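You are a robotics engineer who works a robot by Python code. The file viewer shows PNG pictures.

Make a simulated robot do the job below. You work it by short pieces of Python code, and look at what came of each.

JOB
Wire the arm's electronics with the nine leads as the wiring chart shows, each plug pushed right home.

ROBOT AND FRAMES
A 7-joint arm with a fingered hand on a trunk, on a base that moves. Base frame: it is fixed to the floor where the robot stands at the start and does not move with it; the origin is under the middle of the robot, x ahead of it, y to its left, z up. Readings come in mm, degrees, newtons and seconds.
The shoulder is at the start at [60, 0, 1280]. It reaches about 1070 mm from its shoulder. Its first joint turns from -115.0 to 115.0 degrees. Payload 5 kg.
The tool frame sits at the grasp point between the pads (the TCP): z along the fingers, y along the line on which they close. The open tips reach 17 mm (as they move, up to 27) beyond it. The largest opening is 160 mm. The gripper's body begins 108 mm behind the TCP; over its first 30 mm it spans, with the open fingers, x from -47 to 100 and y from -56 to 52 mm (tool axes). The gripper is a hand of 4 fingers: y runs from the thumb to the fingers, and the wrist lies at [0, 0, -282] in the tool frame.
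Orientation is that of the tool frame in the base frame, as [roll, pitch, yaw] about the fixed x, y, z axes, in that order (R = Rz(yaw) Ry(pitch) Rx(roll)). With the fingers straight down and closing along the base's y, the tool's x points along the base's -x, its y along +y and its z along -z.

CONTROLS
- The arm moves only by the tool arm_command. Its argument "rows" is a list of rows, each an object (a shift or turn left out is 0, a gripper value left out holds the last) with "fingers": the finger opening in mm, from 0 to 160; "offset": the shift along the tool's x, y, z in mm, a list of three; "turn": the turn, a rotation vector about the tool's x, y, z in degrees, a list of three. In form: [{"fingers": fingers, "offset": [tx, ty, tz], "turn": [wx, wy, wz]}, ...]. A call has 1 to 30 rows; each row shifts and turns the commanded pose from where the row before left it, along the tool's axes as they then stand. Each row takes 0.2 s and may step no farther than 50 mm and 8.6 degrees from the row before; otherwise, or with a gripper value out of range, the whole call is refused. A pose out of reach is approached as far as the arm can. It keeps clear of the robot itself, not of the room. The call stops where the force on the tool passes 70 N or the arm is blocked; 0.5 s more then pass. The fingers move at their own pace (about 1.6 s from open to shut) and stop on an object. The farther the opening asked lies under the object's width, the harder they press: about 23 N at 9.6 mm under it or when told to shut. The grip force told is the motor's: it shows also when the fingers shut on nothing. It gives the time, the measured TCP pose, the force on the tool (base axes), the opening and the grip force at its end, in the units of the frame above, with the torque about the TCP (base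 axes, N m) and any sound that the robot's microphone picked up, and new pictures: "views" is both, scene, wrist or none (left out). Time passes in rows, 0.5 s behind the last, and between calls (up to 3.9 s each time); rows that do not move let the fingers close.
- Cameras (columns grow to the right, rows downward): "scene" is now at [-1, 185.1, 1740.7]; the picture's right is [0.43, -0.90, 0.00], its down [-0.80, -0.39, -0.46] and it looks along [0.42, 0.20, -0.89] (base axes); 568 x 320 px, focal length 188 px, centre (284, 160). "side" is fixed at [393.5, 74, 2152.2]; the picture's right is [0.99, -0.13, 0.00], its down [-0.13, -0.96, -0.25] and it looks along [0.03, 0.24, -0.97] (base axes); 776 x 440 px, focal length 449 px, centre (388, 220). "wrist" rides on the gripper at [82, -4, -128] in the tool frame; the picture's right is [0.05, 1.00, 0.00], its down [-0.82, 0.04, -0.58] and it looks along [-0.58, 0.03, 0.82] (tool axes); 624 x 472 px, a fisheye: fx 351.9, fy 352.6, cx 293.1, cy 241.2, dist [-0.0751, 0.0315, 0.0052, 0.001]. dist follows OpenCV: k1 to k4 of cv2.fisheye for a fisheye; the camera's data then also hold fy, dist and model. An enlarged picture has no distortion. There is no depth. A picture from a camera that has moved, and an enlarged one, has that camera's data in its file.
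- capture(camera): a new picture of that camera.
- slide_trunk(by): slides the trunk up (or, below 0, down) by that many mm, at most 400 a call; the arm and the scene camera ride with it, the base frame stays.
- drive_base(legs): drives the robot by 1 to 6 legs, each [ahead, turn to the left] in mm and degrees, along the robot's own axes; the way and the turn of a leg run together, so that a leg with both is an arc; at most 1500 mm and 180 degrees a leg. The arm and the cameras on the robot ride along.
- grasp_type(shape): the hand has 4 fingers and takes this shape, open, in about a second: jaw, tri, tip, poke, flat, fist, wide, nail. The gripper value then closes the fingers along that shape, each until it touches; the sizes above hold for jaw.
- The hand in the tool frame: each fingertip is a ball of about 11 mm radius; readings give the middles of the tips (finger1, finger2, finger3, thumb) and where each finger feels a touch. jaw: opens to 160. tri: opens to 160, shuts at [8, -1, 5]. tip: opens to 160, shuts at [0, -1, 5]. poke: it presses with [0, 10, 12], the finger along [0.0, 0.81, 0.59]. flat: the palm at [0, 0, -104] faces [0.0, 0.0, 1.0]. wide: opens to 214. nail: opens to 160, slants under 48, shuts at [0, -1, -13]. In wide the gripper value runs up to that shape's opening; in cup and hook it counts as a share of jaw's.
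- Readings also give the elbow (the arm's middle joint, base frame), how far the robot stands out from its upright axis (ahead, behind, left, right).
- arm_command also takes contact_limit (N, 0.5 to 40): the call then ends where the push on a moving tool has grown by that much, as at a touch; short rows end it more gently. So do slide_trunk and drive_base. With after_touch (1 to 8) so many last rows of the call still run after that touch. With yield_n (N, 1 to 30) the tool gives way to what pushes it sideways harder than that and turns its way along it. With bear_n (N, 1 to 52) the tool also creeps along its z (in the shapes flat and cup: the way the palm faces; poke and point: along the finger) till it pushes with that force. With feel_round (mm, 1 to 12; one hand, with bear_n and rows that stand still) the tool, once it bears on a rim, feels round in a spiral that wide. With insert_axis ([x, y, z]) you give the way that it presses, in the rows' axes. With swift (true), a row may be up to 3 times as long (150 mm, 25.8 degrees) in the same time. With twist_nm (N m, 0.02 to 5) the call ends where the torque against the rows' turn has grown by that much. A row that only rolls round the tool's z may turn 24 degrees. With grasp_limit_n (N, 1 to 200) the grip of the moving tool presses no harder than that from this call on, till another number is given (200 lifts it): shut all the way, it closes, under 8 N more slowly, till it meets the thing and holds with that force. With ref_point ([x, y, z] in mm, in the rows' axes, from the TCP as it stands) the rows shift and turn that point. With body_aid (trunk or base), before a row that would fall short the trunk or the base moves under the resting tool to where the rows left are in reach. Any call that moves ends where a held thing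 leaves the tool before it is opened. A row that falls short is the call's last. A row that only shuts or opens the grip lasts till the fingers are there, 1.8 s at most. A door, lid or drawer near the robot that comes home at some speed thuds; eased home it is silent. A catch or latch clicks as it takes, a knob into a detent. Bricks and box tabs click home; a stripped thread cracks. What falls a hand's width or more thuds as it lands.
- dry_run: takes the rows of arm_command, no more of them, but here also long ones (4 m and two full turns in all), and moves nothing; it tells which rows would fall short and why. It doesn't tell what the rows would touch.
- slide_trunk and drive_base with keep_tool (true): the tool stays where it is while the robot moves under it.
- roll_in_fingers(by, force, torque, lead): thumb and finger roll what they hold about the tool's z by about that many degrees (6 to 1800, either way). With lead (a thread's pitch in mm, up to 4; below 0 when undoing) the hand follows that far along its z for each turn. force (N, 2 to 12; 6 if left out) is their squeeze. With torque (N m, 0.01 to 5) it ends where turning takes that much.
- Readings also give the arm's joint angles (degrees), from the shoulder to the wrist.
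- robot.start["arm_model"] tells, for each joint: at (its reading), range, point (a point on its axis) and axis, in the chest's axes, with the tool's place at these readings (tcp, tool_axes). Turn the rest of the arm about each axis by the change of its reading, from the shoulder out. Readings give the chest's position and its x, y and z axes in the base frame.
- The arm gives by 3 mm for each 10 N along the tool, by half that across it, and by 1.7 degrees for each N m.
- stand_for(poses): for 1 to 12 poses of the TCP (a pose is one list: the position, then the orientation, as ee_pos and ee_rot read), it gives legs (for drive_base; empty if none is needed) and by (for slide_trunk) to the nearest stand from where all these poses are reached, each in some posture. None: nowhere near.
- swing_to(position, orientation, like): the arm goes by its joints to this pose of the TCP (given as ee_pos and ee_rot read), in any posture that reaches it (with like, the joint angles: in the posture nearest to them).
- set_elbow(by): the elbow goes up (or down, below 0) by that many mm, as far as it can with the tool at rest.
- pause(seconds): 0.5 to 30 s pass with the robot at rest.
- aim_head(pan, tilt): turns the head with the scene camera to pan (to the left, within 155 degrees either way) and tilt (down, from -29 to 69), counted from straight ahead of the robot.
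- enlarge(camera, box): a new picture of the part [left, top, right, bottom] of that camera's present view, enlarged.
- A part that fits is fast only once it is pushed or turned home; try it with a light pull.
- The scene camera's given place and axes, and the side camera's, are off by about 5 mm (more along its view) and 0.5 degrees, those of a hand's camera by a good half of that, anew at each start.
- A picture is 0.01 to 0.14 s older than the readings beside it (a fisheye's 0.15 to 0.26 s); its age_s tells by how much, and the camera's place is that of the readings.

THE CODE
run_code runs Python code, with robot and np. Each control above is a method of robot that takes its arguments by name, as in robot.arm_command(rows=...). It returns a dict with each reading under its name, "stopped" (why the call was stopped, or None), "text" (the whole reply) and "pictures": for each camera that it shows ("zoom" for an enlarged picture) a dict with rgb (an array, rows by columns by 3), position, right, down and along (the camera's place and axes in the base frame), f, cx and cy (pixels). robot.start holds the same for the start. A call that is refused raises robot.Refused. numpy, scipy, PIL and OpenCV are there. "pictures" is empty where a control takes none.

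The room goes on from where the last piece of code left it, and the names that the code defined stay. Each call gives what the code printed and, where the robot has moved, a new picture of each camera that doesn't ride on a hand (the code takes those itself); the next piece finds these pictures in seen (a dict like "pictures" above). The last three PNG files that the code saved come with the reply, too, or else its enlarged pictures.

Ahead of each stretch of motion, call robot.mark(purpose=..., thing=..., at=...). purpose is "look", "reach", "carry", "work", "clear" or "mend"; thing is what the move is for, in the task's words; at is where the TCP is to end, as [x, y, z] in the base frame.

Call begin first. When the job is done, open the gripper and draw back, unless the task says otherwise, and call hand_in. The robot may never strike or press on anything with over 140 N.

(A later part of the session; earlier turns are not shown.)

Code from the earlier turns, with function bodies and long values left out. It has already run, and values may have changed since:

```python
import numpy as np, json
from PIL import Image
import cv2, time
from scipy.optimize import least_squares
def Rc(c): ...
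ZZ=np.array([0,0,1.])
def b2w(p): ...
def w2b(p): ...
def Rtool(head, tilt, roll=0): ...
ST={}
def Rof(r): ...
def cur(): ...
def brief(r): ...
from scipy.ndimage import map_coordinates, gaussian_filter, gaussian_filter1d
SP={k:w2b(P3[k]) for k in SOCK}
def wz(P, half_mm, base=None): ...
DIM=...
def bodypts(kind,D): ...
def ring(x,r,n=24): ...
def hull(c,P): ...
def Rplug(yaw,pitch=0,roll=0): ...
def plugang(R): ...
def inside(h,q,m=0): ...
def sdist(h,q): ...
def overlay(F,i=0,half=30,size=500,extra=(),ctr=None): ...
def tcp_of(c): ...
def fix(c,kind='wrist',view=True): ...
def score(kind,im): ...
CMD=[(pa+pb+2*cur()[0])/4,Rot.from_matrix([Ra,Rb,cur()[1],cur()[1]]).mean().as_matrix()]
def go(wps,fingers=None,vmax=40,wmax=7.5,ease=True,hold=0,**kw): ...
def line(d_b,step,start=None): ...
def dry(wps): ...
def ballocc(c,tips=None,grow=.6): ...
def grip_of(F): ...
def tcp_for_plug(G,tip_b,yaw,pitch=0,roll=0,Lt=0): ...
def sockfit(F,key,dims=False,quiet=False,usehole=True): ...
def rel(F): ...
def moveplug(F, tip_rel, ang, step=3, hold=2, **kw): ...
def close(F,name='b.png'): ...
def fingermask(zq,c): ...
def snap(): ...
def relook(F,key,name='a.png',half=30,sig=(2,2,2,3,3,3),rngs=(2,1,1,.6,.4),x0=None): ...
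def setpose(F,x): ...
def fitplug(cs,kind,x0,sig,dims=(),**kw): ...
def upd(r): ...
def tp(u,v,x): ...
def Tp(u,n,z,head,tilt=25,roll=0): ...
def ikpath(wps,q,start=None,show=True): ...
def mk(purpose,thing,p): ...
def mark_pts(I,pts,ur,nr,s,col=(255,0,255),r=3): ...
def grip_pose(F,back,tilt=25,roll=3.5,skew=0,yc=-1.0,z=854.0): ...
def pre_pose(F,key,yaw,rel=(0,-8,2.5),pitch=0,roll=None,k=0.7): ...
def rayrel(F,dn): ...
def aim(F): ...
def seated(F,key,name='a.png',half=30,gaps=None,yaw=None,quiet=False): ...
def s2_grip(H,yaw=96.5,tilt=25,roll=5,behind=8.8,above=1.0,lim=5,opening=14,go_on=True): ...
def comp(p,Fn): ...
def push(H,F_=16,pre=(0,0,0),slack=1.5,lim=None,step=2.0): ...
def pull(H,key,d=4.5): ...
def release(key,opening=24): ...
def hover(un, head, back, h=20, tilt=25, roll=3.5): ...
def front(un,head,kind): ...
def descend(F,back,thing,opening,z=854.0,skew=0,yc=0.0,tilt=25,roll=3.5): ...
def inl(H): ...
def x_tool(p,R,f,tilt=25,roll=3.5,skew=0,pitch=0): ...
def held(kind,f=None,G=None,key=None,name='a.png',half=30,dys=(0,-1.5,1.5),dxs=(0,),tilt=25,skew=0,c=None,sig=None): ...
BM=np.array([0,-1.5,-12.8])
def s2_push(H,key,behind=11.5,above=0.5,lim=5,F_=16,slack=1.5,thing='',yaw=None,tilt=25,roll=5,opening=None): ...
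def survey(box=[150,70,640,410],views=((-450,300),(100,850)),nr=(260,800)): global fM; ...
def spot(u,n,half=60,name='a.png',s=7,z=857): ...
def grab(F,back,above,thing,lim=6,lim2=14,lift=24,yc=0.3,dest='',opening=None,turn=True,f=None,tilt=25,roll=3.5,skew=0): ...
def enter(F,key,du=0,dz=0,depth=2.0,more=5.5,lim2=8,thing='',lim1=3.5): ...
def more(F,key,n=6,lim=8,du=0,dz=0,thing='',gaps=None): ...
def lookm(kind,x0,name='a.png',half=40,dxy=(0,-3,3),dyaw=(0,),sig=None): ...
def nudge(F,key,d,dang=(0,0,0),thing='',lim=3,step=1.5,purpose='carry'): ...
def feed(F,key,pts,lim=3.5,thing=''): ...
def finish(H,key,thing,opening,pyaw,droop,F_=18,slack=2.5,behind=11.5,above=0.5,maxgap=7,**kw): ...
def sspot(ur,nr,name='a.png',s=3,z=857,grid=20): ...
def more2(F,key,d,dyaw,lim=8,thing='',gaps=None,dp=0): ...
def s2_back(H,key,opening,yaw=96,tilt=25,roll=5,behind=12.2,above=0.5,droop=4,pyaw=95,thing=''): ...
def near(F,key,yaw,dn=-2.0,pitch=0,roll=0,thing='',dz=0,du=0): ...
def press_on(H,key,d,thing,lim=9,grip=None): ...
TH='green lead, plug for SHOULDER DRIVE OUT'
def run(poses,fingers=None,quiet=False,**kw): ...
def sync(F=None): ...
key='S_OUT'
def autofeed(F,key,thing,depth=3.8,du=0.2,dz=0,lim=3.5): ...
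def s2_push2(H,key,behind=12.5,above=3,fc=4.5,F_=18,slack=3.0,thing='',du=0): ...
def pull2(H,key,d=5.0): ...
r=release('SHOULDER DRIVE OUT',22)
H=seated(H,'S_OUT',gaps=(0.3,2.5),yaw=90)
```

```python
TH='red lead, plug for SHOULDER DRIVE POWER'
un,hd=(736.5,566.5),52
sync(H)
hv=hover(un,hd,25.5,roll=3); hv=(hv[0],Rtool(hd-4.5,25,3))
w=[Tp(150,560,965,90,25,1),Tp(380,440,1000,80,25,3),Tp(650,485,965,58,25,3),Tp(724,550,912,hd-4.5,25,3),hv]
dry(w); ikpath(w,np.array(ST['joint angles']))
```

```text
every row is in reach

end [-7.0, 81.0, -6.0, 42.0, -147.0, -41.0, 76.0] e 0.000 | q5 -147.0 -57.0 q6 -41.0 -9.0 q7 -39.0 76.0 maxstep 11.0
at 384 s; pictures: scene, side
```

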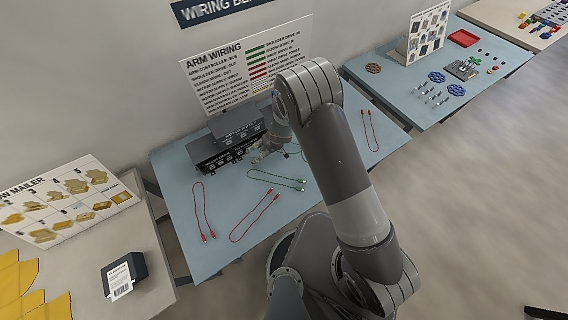

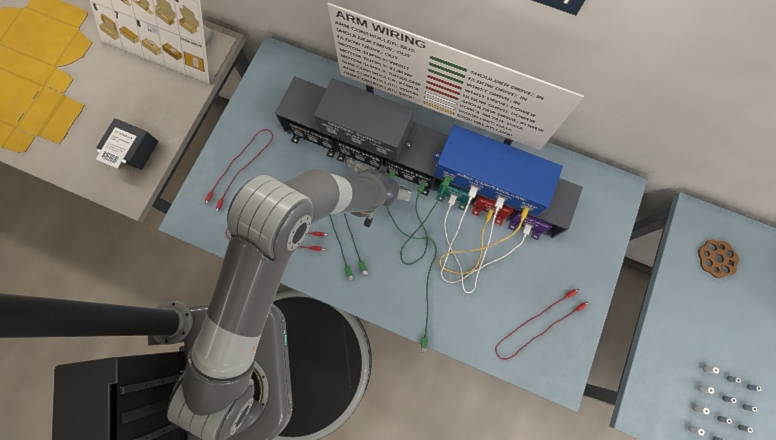

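```python
mk('reach',TH,hv[0])
r=go(w,fingers=22,vmax=40,hold=2)
F=lookm('R',front(un,hd,'R'))
H=fitplug(F['cs'],'R',F['x'],(2,2,.3,3,1,.01),dims=('Wt','Lc','W','L'),rngs=(1.5,1,.6,.4),occ=ballocc(F['c'])); print({k:round(float(v),2) for k,v in H['D'].items()})
```

```text
t 388.5 unz [727.8 555.5 877.8] F(unz) [0.7 0.9 0.9] w 21.0 ff 0.0 q [-16, 84, -34, 42, -108, -49, 66] 
    mean force: [0.5, -0.24, -0.59]
    fingertips: [[30.5, 125.2, -14.0], [-0.1, 22.1, -11.5], [-29.9, 124.8, -15.0], [0.2, -23.5, -14.4]]
    joints allow a turn about the tool's z of: [100.0, -250.0]
    err [-0.4 -0.3  3.8] [-0.11 -0.03 -0.03] rows 24 M [0.01 0.01 0.03]
inl 141 x [747.4 577.  857.8  52.7   0.1  -0. ] tcp [729.7 555.6 878.2] back 27.7 y at grip -1.7
R fit [747.42 577.09 857.77  52.69   0.12  -0.     5.14   7.74  13.02  28.08] sd [0.28 0.35 0.29 0.13 0.88 0.01 0.64 0.65 0.06 0.4 ] n 144 med 0.18
{'L': 28.08, 'W': 13.02, 'H': 13.02, 'r': 1.5, 'Lt': 9.0, 'Wt': 5.14, 'Ht': 5.5, 'Lc': 7.74, 'ch': 1.2}
at 389 s; pictures: scene, side, a.png
```

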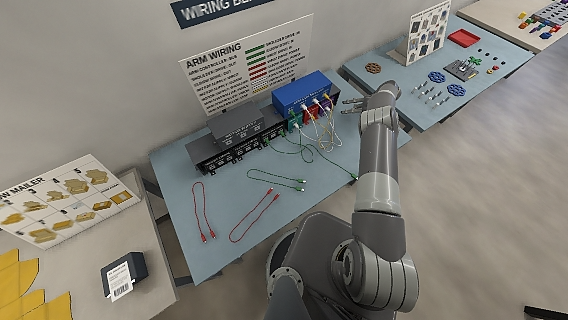

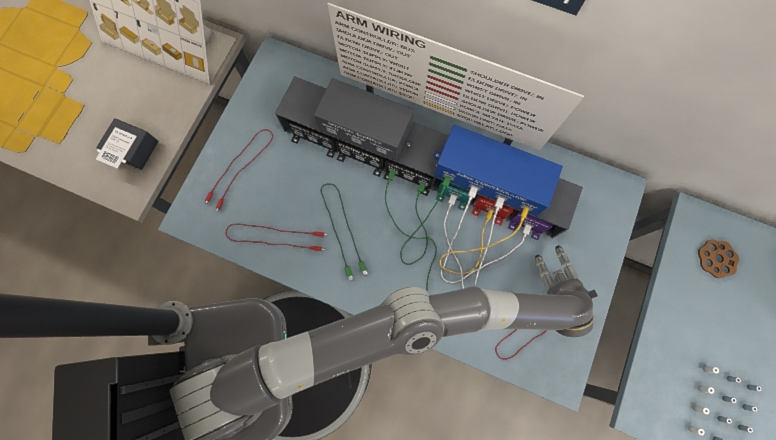

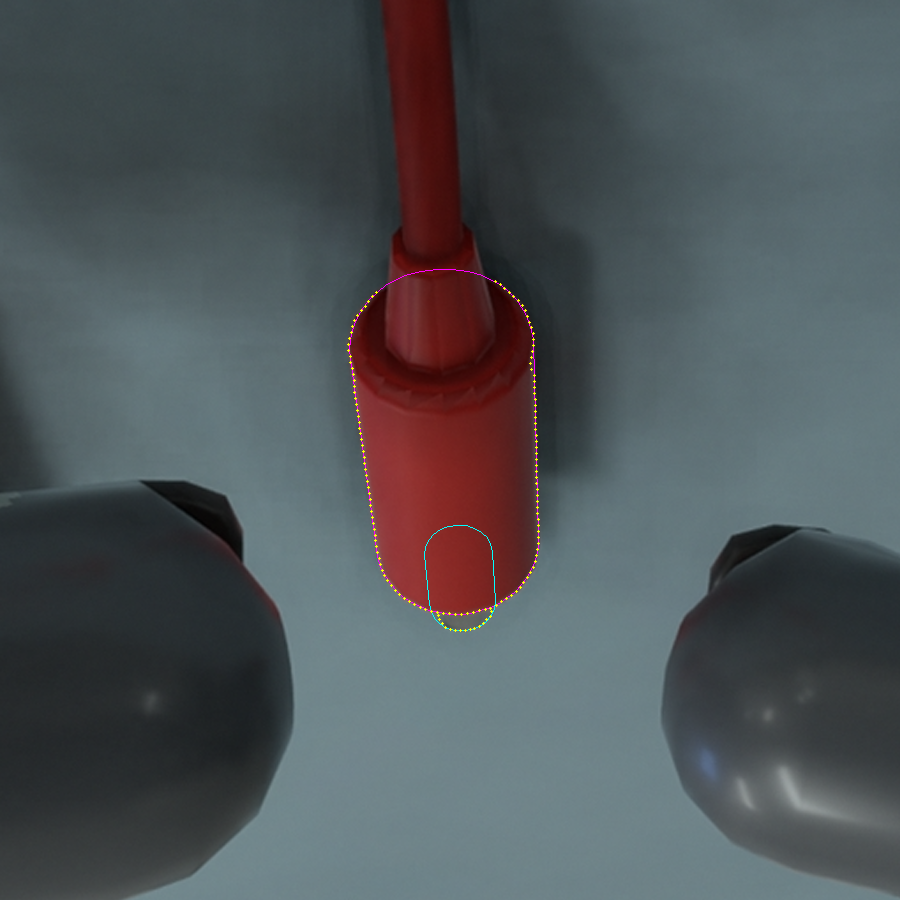

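```python
DIM['R'].update(Wt=5.3,Lc=7.7)
F=descend(F,25.5,TH,19,z=855.2,skew=-4.5,roll=3)
```

```text
t 390.0 unz [729.3 558.3 855.1] F(unz) [-0.1  0.3  0.8] w 18.5 ff 0.1 q [-15, 87, -35, 38, -108, -49, 67] 
    fingertips: [[29.7, 123.6, -15.1], [0.0, 19.5, -11.9], [-29.9, 124.8, -15.0], [-0.3, -23.1, -13.9]]
    touch: [-, -, -, [2.7, -47.2, -7.3]]
    joints allow a turn about the tool's z of: [100.0, -250.0]
    err [-1.2  1.3  3.9] [-0.18 -0.09 -0.24] rows 6 M [-0.04 -0.03  0.01]
R fit [747.05 576.62 857.62  52.6    0.1   -0.  ] sd [0.26 0.33 0.19 0.14 0.37 0.01] n 135 med 0.24
tcp cam [730.  557.5 856.3] front in tool [-23.8   0.1   9.6] axis in tool [-0.903  0.08   0.421]
back 25.5 y at grip -1.9 axis above tcp 1.3
at 390 s; pictures: scene, side, a.png
```

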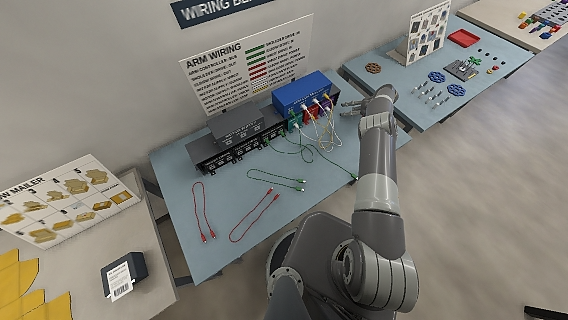

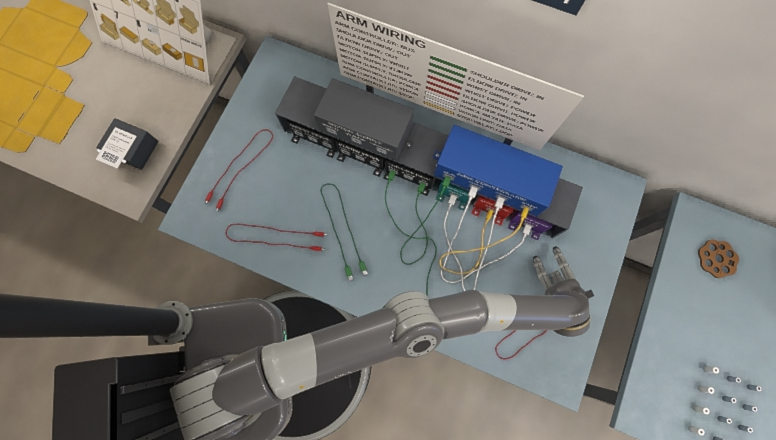

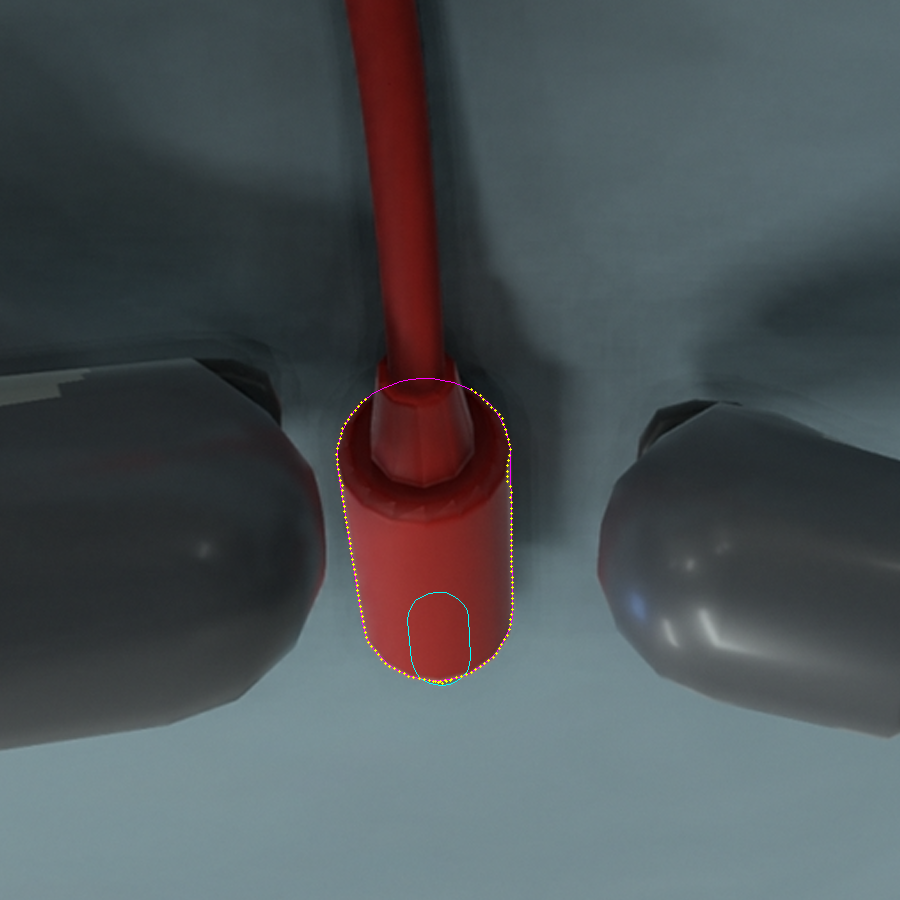

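```python
F=grab(F,25.3,2.6,TH,lim=8,lim2=15,yc=-0.3,roll=3,skew=-4.5)
```

```text
shift [ 1.4 -0.8 -1.3]
down [730.3 558.3 855.4] [-0.2  0.3  2. ] [None, None, None, [1.6, -46.6, -6.8]] None
shut 4.7 7.8 [[30.0, 117.0, -9.6], [0.1, 12.1, -12.2], [-29.8, 98.2, 3.2], [0.3, -17.4, -14.0]] [[33.6, 117.9, -0.8], [-3.3, 5.1, -1.9], None, [-1.3, -7.7, -2.1]]
t 394.7 unz [729.5 555.7 875.2] F(unz) [ 0.1 -0.9  0.1] w 2.8 ff 14.7 q [-16, 84, -35, 41, -108, -49, 65] 
    fingertips: [[29.6, 96.0, 4.6], [0.8, 11.5, -11.3], [-30.3, 93.5, 3.3], [0.1, -16.9, -12.6]]
    touch: [-, [-2.1, 5.3, -1.7], -, [-1.4, -8.1, -0.4]]
    joints allow a turn about the tool's z of: [100.0, -250.0]
    err [-2.4 -0.5  1.3] [-0.12  0.11 -0.09] rows 3 M [-0.01  0.    0.02]
inl 51 x [746.4 574.  878.6  58.8   3.6  -0.6] Lc 6.8 front in tool [-24.1   0.6   8.3] axis in tool [-0.911  0.189  0.365]
at 395 s; pictures: scene, side, a.png
```

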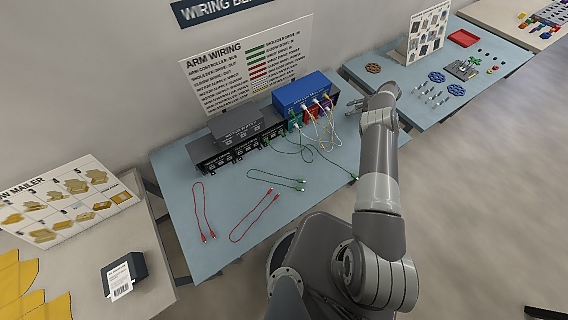

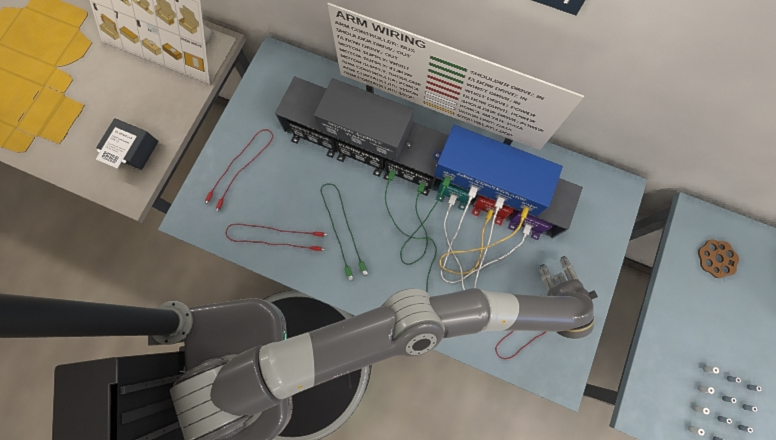

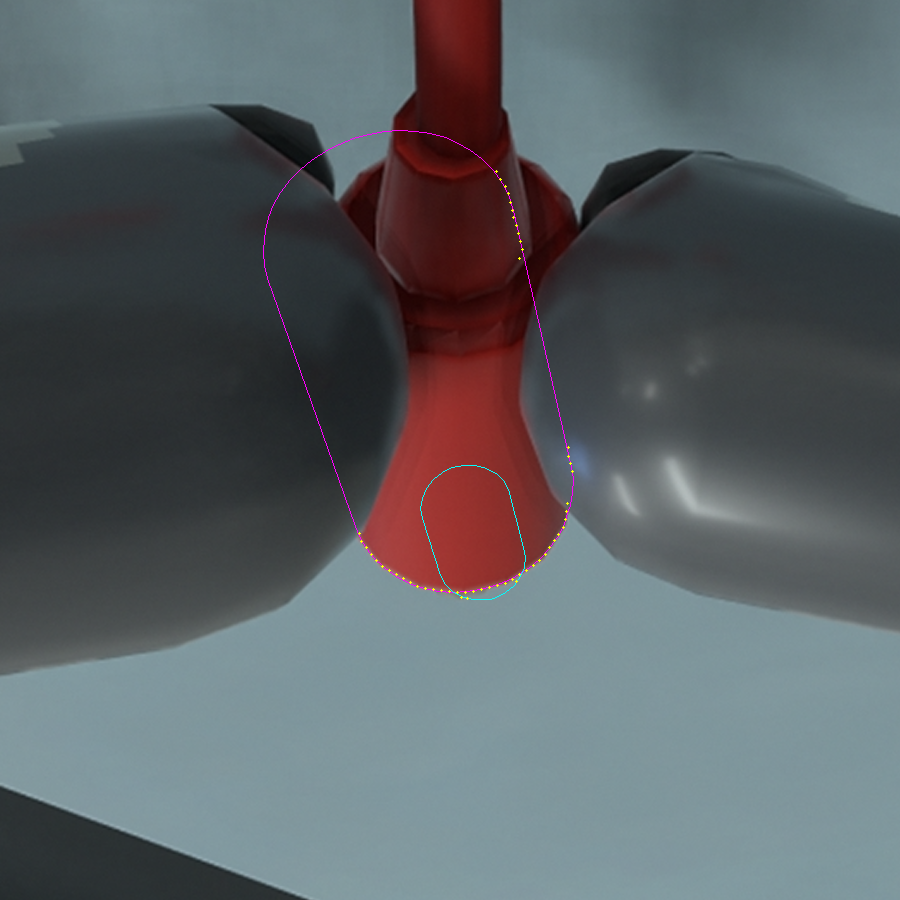

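```python
F=held('R',f=(-24,-2,8.5),dxs=(0,-1.5,1.5),dys=(0,-1,1),skew=0)
```

```text
inl 54 x [746.5 574.  878.4  58.4   1.   -0.6] Lc 6.9 front in tool [-24.    0.5   8.5] axis in tool [-0.896  0.179  0.407]
at 395 s; pictures: a.png
```

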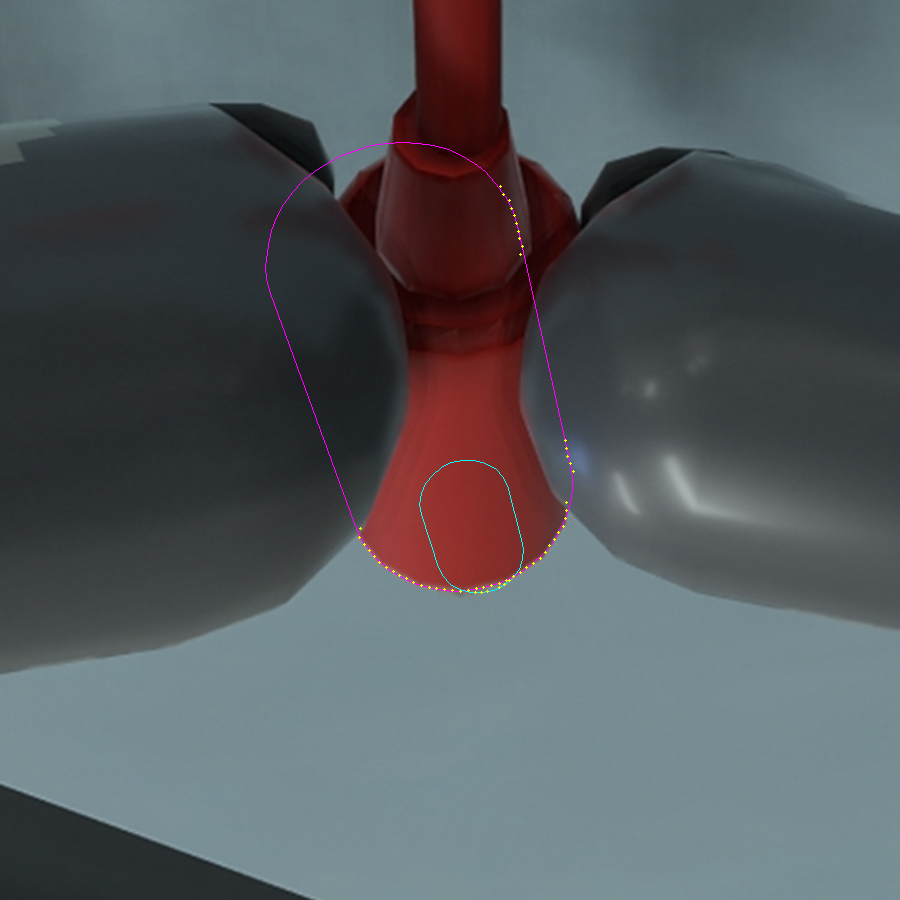

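```python
zq=F['cs'][0]; sc=score('R',zq['rgb']); print(zq['rgb'].shape)
Image.fromarray(np.hstack([zq['rgb'],np.repeat((np.clip(sc*1.2+.2,0,1)*255).astype(np.uint8)[...,None],3,2),np.repeat((zq['mask']*255).astype(np.uint8)[...,None],3,2)])).save('a.png')
```

```text
(624, 624, 3)
at 395 s; pictures: a.png
```

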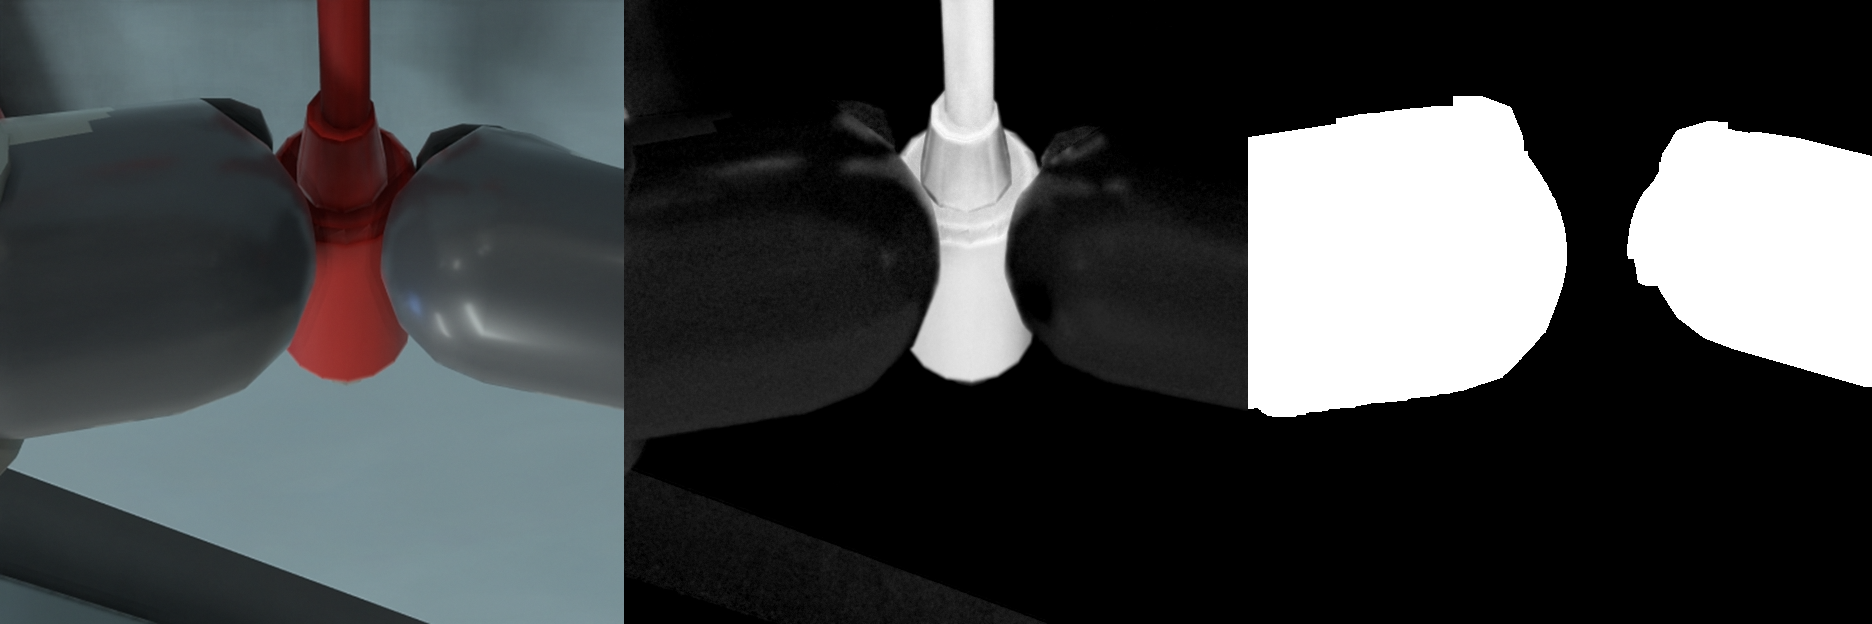

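```python
_score0=score
def score(kind,im):
    s=_score0(kind,im)
    return np.clip(s,0,.42) if kind=='R' else s
REL=[3.6,2.6,8.0]
def reliefpts(kind,D): return np.r_[ring(-D['L'],REL[0]),ring(-D['L']-REL[2],REL[1])]
def outline(zq,c=None):
    from scipy.ndimage import binary_dilation
    s=gaussian_filter(score('R',zq['rgb']),.8); big=cv2.resize(s,None,fx=4,fy=4,interpolation=cv2.INTER_CUBIC)
    cs,_=cv2.findContours((big>.21).astype(np.uint8),cv2.RETR_EXTERNAL,cv2.CHAIN_APPROX_NONE)
    e=(np.concatenate([k[::10,0,:] for k in cs if len(k)>200])+.5)/4
    return e
def fit_round(zq,x0,sig,c,usemask=True,extra=None,free=False):
    D=dict(DIM['R']); e0=outline(zq); x0=np.r_[np.array(x0,float)[:5],REL]; x=x0.copy(); sig=np.r_[np.array(sig,float)[:5],[1,1,2] if free else [.01]*3]
    p,R=tcp_of(c); T=np.array(c.get('tips',ST['fingertips']))
    if 'mask' in zq:
        m=cv2.dilate(cv2.morphologyEx(zq['mask'].astype(np.uint8),cv2.MORPH_CLOSE,np.ones((3,3),np.uint8)),np.ones((3,3),np.uint8))
        n,lab=cv2.connectedComponents(m); M=np.zeros_like(m)
        for i in range(1,n): 
            pts=cv2.findNonZero((lab==i).astype(np.uint8)); cv2.fillConvexPoly(M,cv2.convexHull(pts),1) if n>2 else M.__ior__((lab==i).astype(np.uint8))
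        i=np.clip(e0.astype(int),0,M.shape[0]-1); e0=e0[M[i[:,1],i[:,0]]==0]
    bp=bodypts('R',D); k=zq['f']/((b2w(x[:3])-zq['position'])@Rc(zq)[:,2])
    def dist(x,e):
        P=b2w(x[:3]); Rp=Rplug(x[3],x[4],0); rl=np.r_[ring(-D['L'],x[5]),ring(-D['L']-x[7],x[6])]
        return np.minimum(sdist(hull(zq,bp@Rp.T+P),e),sdist(hull(zq,rl@Rp.T+P),e))
    for rng in (2.2,1.2,.6,.35):
        P=b2w(x[:3]); Rp=Rplug(x[3],x[4],0); cab=hull(zq,np.r_[ring(-D['L']-x[7]+.5,2.25+rng*.4),ring(-D['L']-40,4.5)]@Rp.T+P)
        e=e0[(np.abs(dist(x,e0))<rng*k)&~inside(cab,e0,0)]; sc=max(1,rng*2)
        def g(xx):
            a=dist(xx,e)/(.1*k); pr=(xx-x0)/sig*2
            if extra: pr=np.r_[pr,extra(b2w(xx[:3]),Rplug(xx[3],xx[4],0),D)*2]
            return np.r_[np.sign(a)*sc*np.sqrt(np.log1p((a/sc)**2)),pr]
        s=least_squares(lambda d:g(x+d-10),np.full(len(x),10.),diff_step=1e-4); x=x+s.x-10
    d=dist(x,e); C=np.linalg.inv(s.jac.T@s.jac)*4
    return dict(x=np.r_[x[:5],0],P=b2w(x[:3]),R=Rplug(x[3],x[4],0),D=D,E=[(e,k)],kind='R',cs=[zq],n=int((np.abs(d)<.15*k).sum()),sd=np.sqrt(np.diag(C))[:5],rel=x[5:])
def heldR(G=None,f=None,key=None,name='a.png',half=30,sig=(1.2,1.2,1.0,3,4),starts=((0,0),),free=False,tilt=25):
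    c=snap(); p,R=tcp_of(c)
    xb=x_tool(p,R,f,tilt) if G is None else np.r_[w2b(p+R@G[0]),plugang(R@G[1])]
    z=wz(b2w(xb[:3])-Rplug(*xb[3:])[:,0]*6,half,c); zq=fix(z,view=False); zq['mask']=fingermask(zq,c); best=None
    for dy,dp in starts:
        x0=xb.copy(); x0[:3]+=w2b(R[:,1]*dy)+[0,0,24*np.radians(dp)]; x0[4]+=dp
        H=fit_round(zq,x0,sig,c,free=free)
        if best is None or H['n']>best['n']: best=H
    H=best; H.update(tcp=(p,R),z=z,c=c,held=True); a=H['R'][:,0]; d=H['P']-p
    print('inl',H['n'],'/',len(H['E'][0][0]),'x',H['x'].round(1),'sd',H['sd'].round(2),'front in tool',(R.T@d).round(1),'axis in tool',(R.T@a).round(3),'back %.1f above %.1f'%(d@a,d@H['R'][:,2]),H['rel'].round(2) if free else '')
    if key: sockfit(H,key); rel(H); aim(H)
    if name: overlay(H,0,half*.85,900,ctr=H['P']-a*6,extra=[reliefpts('R',H['D'])@H['R'].T+H['P']]).save(name)
    return H
F=heldR(f=(-24,0,8.5),starts=((0,0),(-1,0),(1,0),(0,4)),free=True)
```

```text
inl 101 / 104 x [746.9 573.9 878.3  50.8   0.7   0. ] sd [0.62 0.77 0.43 0.11 0.7 ] front in tool [-24.2   0.1   8.7] axis in tool [-0.91   0.048  0.413] back 25.6 above 2.1 [3.49 2.76 9.12]
at 395 s; pictures: a.png
```

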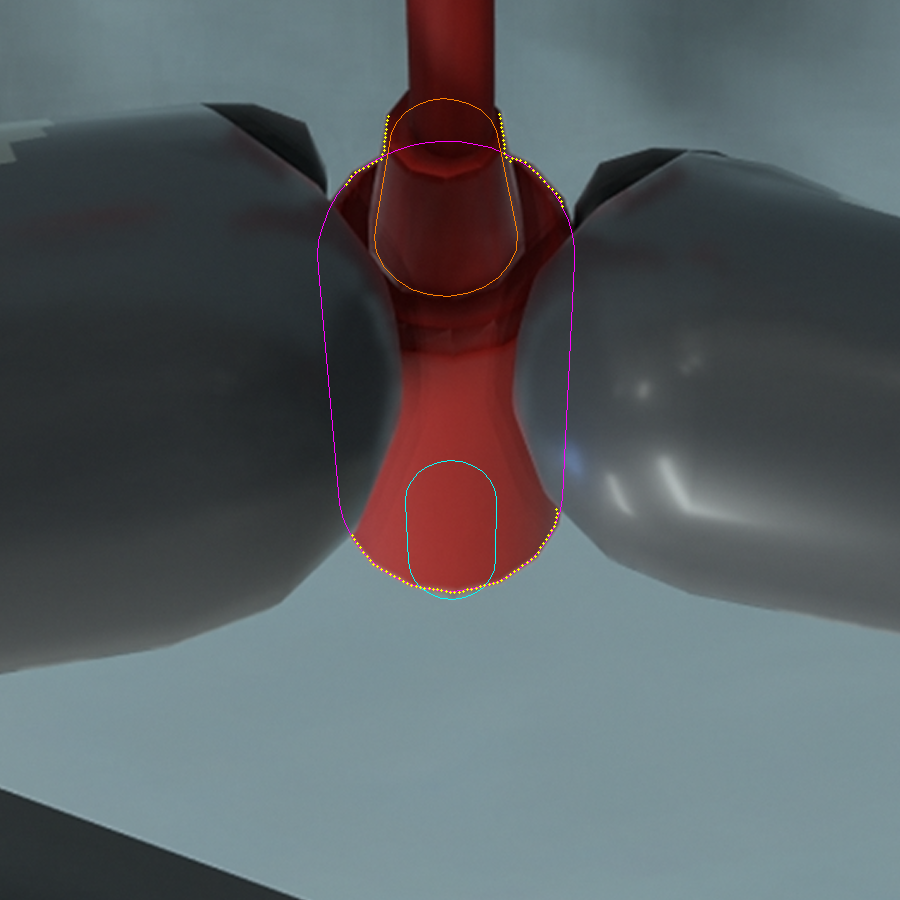

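```python
REL[:]=[3.6,2.8,9.4]
DONE={'S_IN':'G','S_OUT':'G','V_DATA':'W','LOOP':'Y','F_DATA':'W','BUS':'G','FORCE':'W','VISION':'W','STOP':'Y'}
def clear(p,R,S,key,yf=11.5,yt=-16.9,spare=(94,5),show=True):
    # S: the socket as seen from the hand's pose; neighbours placed relative to it
    off=np.array(S)-SP[key]; W=lambda a:w2b(p+np.array(a,float)@R.T)-off
    seg=lambda a,b:np.linspace(a,b,12)
    th=W(np.r_[seg([0,yt,-13.7],[0,yt-23,-19.4]),seg([0,yt-23,-19.4],[0,yt-49.5,-51])]); fi=W(np.r_[seg([0,yf,-11.5],[0,yf+27.5,-16.3]),seg([0,yf+27.5,-16.3],[0,yf+54,-51])])
    f1=W(seg([30,spare[0],spare[1]],[30,88,-45])); f3=W(seg([-30,spare[0],spare[1]],[-30,88,-45]))
    def dplug(Q,k):
        d=Q-SP[k]; D=DIM[DONE[k]]; a=np.maximum(-d[:,1]-D['L'],0)
        b=np.hypot(np.maximum(abs(d[:,0])-D['W']/2,0),np.maximum(abs(d[:,2])-D['H']/2,0)) if DONE[k] in'GW' else np.maximum(np.hypot(d[:,0],d[:,2])-6.5,0)
        return np.hypot(a,b)
    def dcab(Q,k): d=Q-SP[k]; return np.hypot(d[:,0],d[:,2])-2.2
    ks=[k for k in DONE if k!=key]
    o={'thumb':min(dplug(th,k).min() for k in ks)-12.3,'finger':min(dplug(fi,k).min() for k in ks)-11,'spare':min(dplug(np.r_[f1,f3],k).min() for k in ks)-10.5,
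       'th_cable':min(dcab(th,k).min() for k in ks)-12.3,'fi_cable':min(dcab(fi,k).min() for k in ks)-11,'face':SP[key][1]-f3[:,1].max()-10.5,'table':f1[:,2].min()-10-851.2}
    if show: print({k:round(float(v),1) for k,v in o.items()})
    return o
def handpose(G,key,tip,yaw,pitch,hroll):
    # hand pose for a round plug; hroll: the hand's own roll about the plug's axis
    def f(r):
        t,R=tcp_for_plug(G,np.array(SP[key])+tip,yaw,pitch,r,9); return t,R,np.degrees(np.arcsin(R[2,1]))
    r=0
    for i in range(3): r+=hroll-f(r)[2]
    t,R,_=f(r); return t,R,r
key='S_PWR'; G=grip_of(F)
for yaw in(97,98.5):
  for pit in(0,2):
    for hr in(-1,-2.5,-4):
        t,R,r=handpose(G,key,[0,3.5,0],yaw,pit,hr); print(yaw,pit,hr,end=' '); clear(t,R,SP[key],key)
```

```text
97 0 -1 {'thumb': -0.6, 'finger': 3.5, 'spare': 25.7, 'th_cable': 2.4, 'fi_cable': 4.1, 'face': -1.9, 'table': 4.7}
97 0 -2.5 {'thumb': 0.1, 'finger': 3.0, 'spare': 25.7, 'th_cable': 3.5, 'fi_cable': 3.1, 'face': -1.9, 'table': 2.1}
97 0 -4 {'thumb': 0.9, 'finger': 2.7, 'spare': 25.7, 'th_cable': 4.5, 'fi_cable': 2.2, 'face': -1.9, 'table': -0.3}
97 2 -1 {'thumb': -1.2, 'finger': 3.3, 'spare': 25.6, 'th_cable': 1.0, 'fi_cable': 3.1, 'face': -1.8, 'table': 2.6}
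97 2 -2.5 {'thumb': -0.5, 'finger': 3.0, 'spare': 25.6, 'th_cable': 2.0, 'fi_cable': 2.2, 'face': -1.8, 'table': 0.1}
97 2 -4 {'thumb': 0.2, 'finger': 2.7, 'spare': 25.6, 'th_cable': 3.1, 'fi_cable': 1.3, 'face': -1.9, 'table': -2.4}
98.5 0 -1 {'thumb': -1.5, 'finger': 4.7, 'spare': 25.3, 'th_cable': 2.1, 'fi_cable': 4.9, 'face': 0.5, 'table': 4.7}
98.5 0 -2.5 {'thumb': -0.7, 'finger': 4.2, 'spare': 25.2, 'th_cable': 3.2, 'fi_cable': 4.0, 'face': 0.5, 'table': 2.1}
98.5 0 -4 {'thumb': 0.1, 'finger': 3.9, 'spare': 25.2, 'th_cable': 4.3, 'fi_cable': 3.2, 'face': 0.5, 'table': -0.3}
98.5 2 -1 {'thumb': -2.2, 'finger': 4.6, 'spare': 25.2, 'th_cable': 0.7, 'fi_cable': 4.1, 'face': 0.7, 'table': 2.6}
98.5 2 -2.5 {'thumb': -1.5, 'finger': 4.2, 'spare': 25.2, 'th_cable': 1.7, 'fi_cable': 3.2, 'face': 0.6, 'table': 0.1}
98.5 2 -4 {'thumb': -0.8, 'finger': 4.0, 'spare': 25.1, 'th_cable': 2.8, 'fi_cable': 2.1, 'face': 0.5, 'table': -2.4}
at 395 s; pictures: none, as the robot has not moved
```

```python
sync(F)
t,Rt,rr=handpose(G,key,[2.5,-10,6],98,-1,-3.5); tb=w2b(t); print(tb.round(1))
w=[Tp(690,505,920,75,25,3),Tp(560,445,955,122,25,2),Tp(360,435,965,135,25,0),Tp(215,510,945,110,25,-2),(t+b2w([4,-40,14]),Rt),(t,Rt)]
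dry(w); ikpath(w,np.array(ST['joint angles']))
mk('carry',TH,t)
r=go(w,fingers=0,vmax=30,wmax=7,hold=3)
F=heldR(G=G,key=key,starts=((0,0),(-1,0),(1,0),(0,4),(0,8))); close(F)
```

```text
[185.5 653.6 891. ]
every row is in reach

end [-37.0, 52.0, 10.0, 104.0, -59.0, 2.0, -56.0] e 0.000 | q5 -134.0 -56.0 q6 -62.0 2.0 q7 -58.0 55.0 maxstep 20.0
t 402.0 unz [186.7 652.5 893.6] F(unz) [1.4 0.4 0.2] w 2.6 ff 15.4 q [-34, 52, 13, 104, -73, 5, -46] 
    mean force: [0.16, -0.02, -0.31]
    fingertips: [[30.0, 94.4, 4.1], [0.2, 10.7, -10.3], [-30.3, 93.5, 3.3], [0.1, -16.9, -12.6]]
    touch: [-, [-2.4, 4.1, -2.2], -, [-0.3, -9.1, -2.1]]
    joints allow a turn about the tool's z of: [360.0, -130.0]
    err [ 1.2 -1.1  2.6] [-0.04  0.01  0.21] rows 33 M [-0.01 -0.01  0.02]
inl 59 / 59 x [183.5 681.  895.5  97.8   0.8   0. ] sd [0.13 0.97 0.46 0.18 0.8 ] front in tool [-24.8  -0.6   8.1] axis in tool [-0.924  0.039  0.381] back 26.0 above 2.0 
socket S_PWR [178.93 697.31 887.06   6.4    6.4 ] d [-0.18 -0.65  0.46] n 35 med 0.24
tip-socket [ 3.3  -7.42  8.54] axis at mouth [2.28 8.65] body gap 16.34 ang [97.8  0.8  0. ]
finger3 gap to face 11.4
sight error u,z [2.55 4.15] tip n -7.4
at 402 s; pictures: scene, side, a.png, b.png
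```

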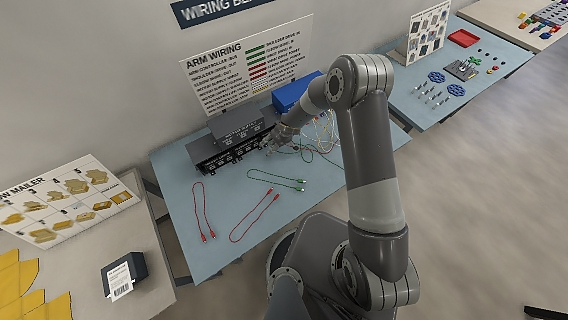

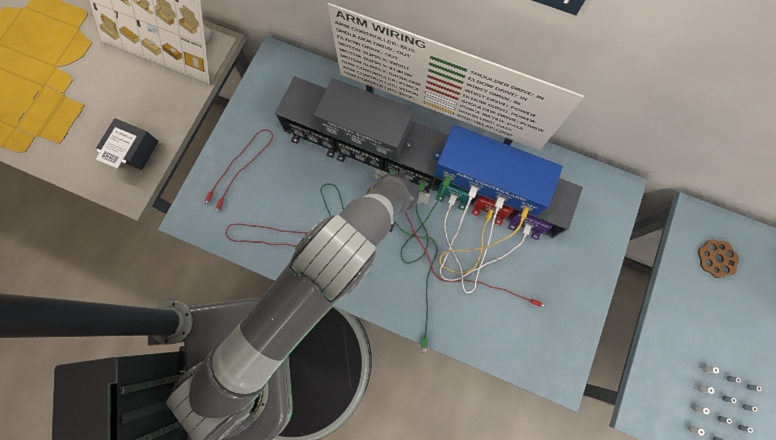

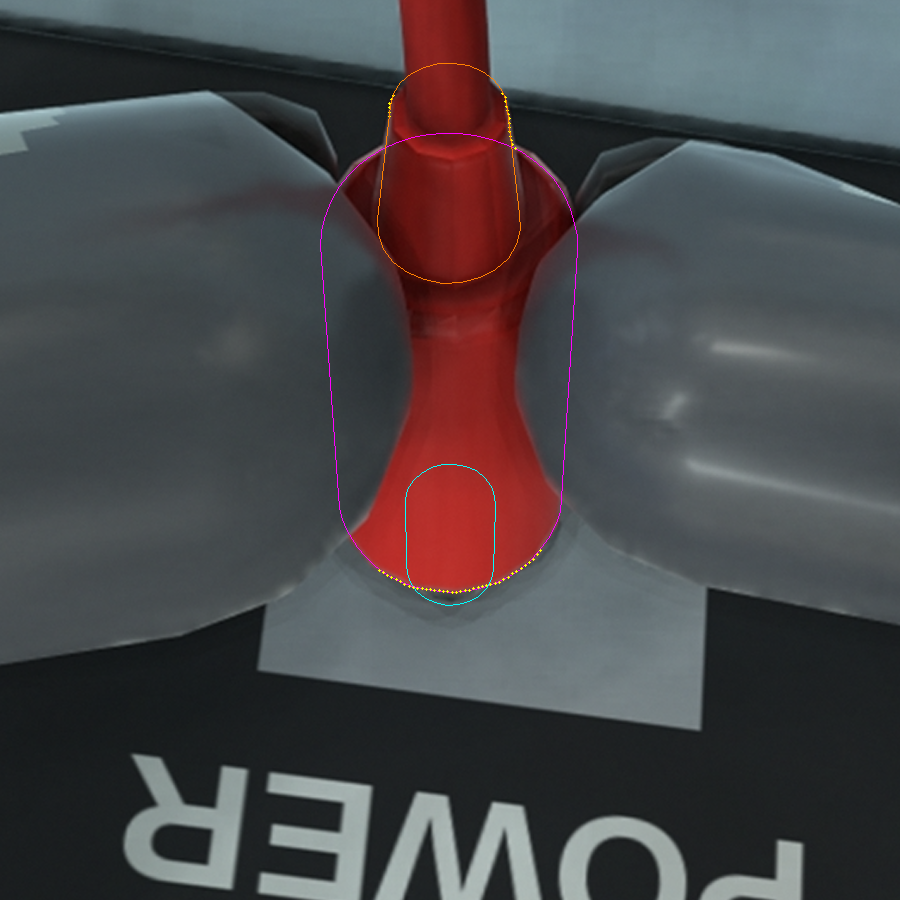

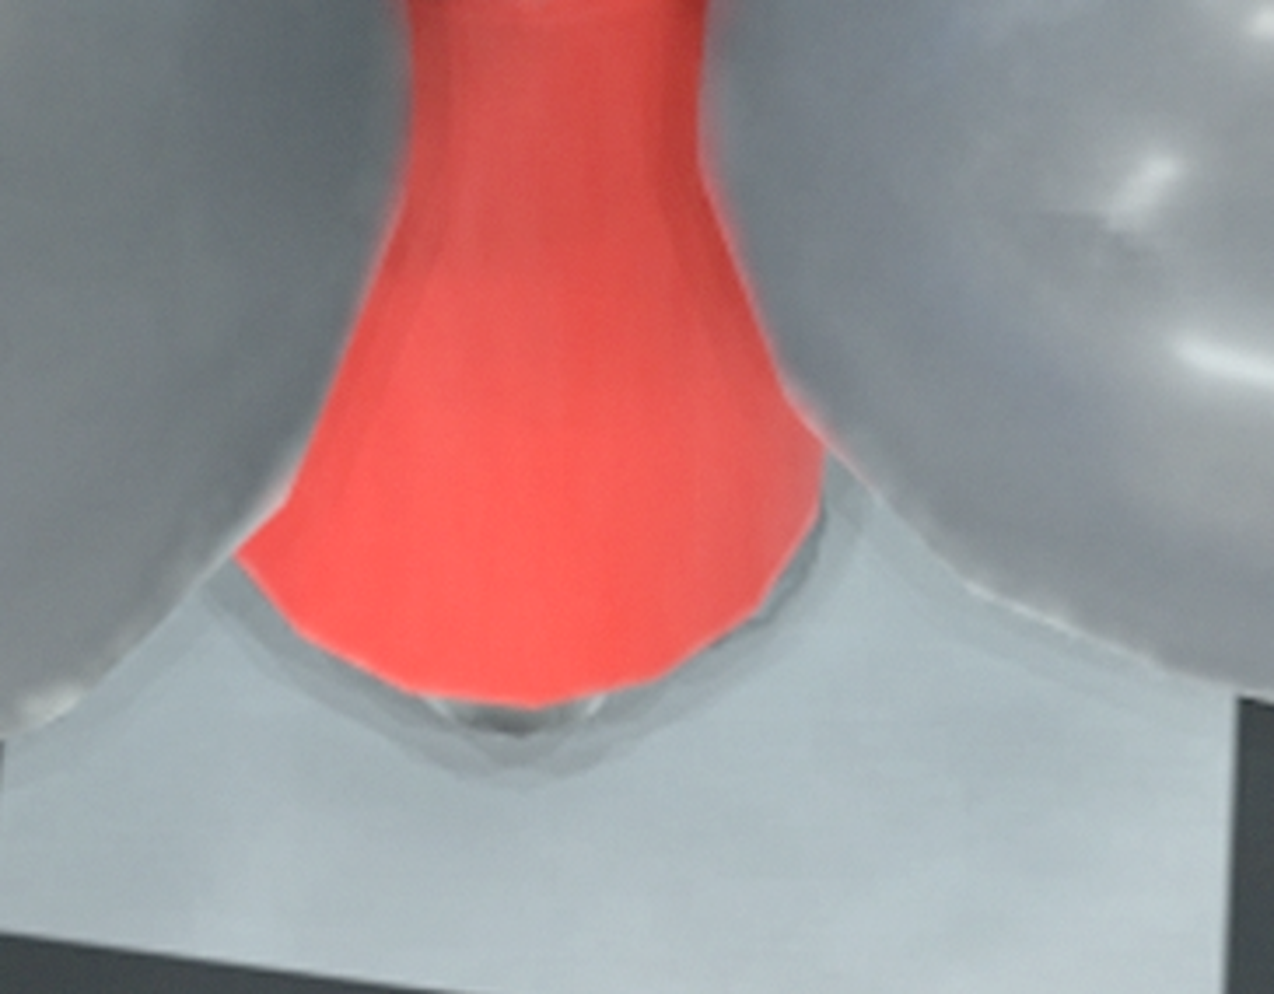

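```python
def nearR(F,key,yaw,pitch,hroll,dn=-3,dz=-0.8,du=0,thing='',show=True):
    G=grip_of(F); t,R,r=handpose(G,key,[0,3.5,0],yaw,pitch,hroll)
    if show: clear(t,R,SP[key],key,yf=ST['fingertips'][1][1],yt=ST['fingertips'][3][1])
    tr=rayrel(F,dn-.5)+[du,.5,dz]; mk('carry',thing,CMD[0]+b2w(F['S']+tr)-F['P']-F['R'][:,0]*F['D']['Lt'])
    moveplug(F,tr,[yaw,pitch,r],step=3,hold=2,fingers=0,contact_limit=3)
    F=heldR(G=G,key=key,starts=((0,0),(0,2))); close(F); clear(*F['tcp'],F['S'],key); return F
F=nearR(F,key,98.0,-1.5,-4,dn=-3,dz=-0.5,du=0.4,thing=TH)
```

```text
{'thumb': 1.2, 'finger': 4.0, 'spare': 25.9, 'th_cable': 6.0, 'fi_cable': 4.1, 'face': 0.9, 'table': 2.3}
t 403.4 unz [181.9 661.3 886.5] F(unz) [ 0.7 -0.4  0.3] w 2.6 ff 15.3 q [-30, 55, 20, 101, -72, 13, -54] 
    mean force: [-0.16, -0.11, -0.16]
    fingertips: [[30.0, 94.4, 4.1], [0.2, 10.7, -10.3], [-30.3, 93.5, 3.3], [0.1, -16.9, -12.6]]
    touch: [-, [-1.8, 4.0, -2.1], -, [-0.8, -10.1, -1.2]]
    joints allow a turn about the tool's z of: [360.0, -120.0]
    err [-1.2  3.3  1.2] [0.02 0.24 0.06] rows 5 M [-0.    0.02 -0.04]
inl 59 / 63 x [181.4 686.7 888.9  97.9  -1.9   0. ] sd [0.13 0.92 0.48 0.19 0.76] front in tool [-24.9  -0.6   8.3] axis in tool [-0.92   0.039  0.391] back 26.2 above 2.2 
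socket S_PWR [179.59 697.42 887.35   6.4    6.4 ] d [ 0.47 -0.54  0.76] n 49 med 0.2
tip-socket [ 0.6  -1.79  1.26] axis at mouth [0.35 1.2 ] body gap 10.70 ang [97.9 -1.9  0. ]
finger3 gap to face 6.0
sight error u,z [ 0.46 -0.04] tip n -1.8
{'thumb': 5.3, 'finger': 9.5, 'spare': 25.5, 'th_cable': 6.9, 'fi_cable': 5.0, 'face': 6.2, 'table': 4.1}
at 403 s; pictures: scene, side, a.png, b.png
```

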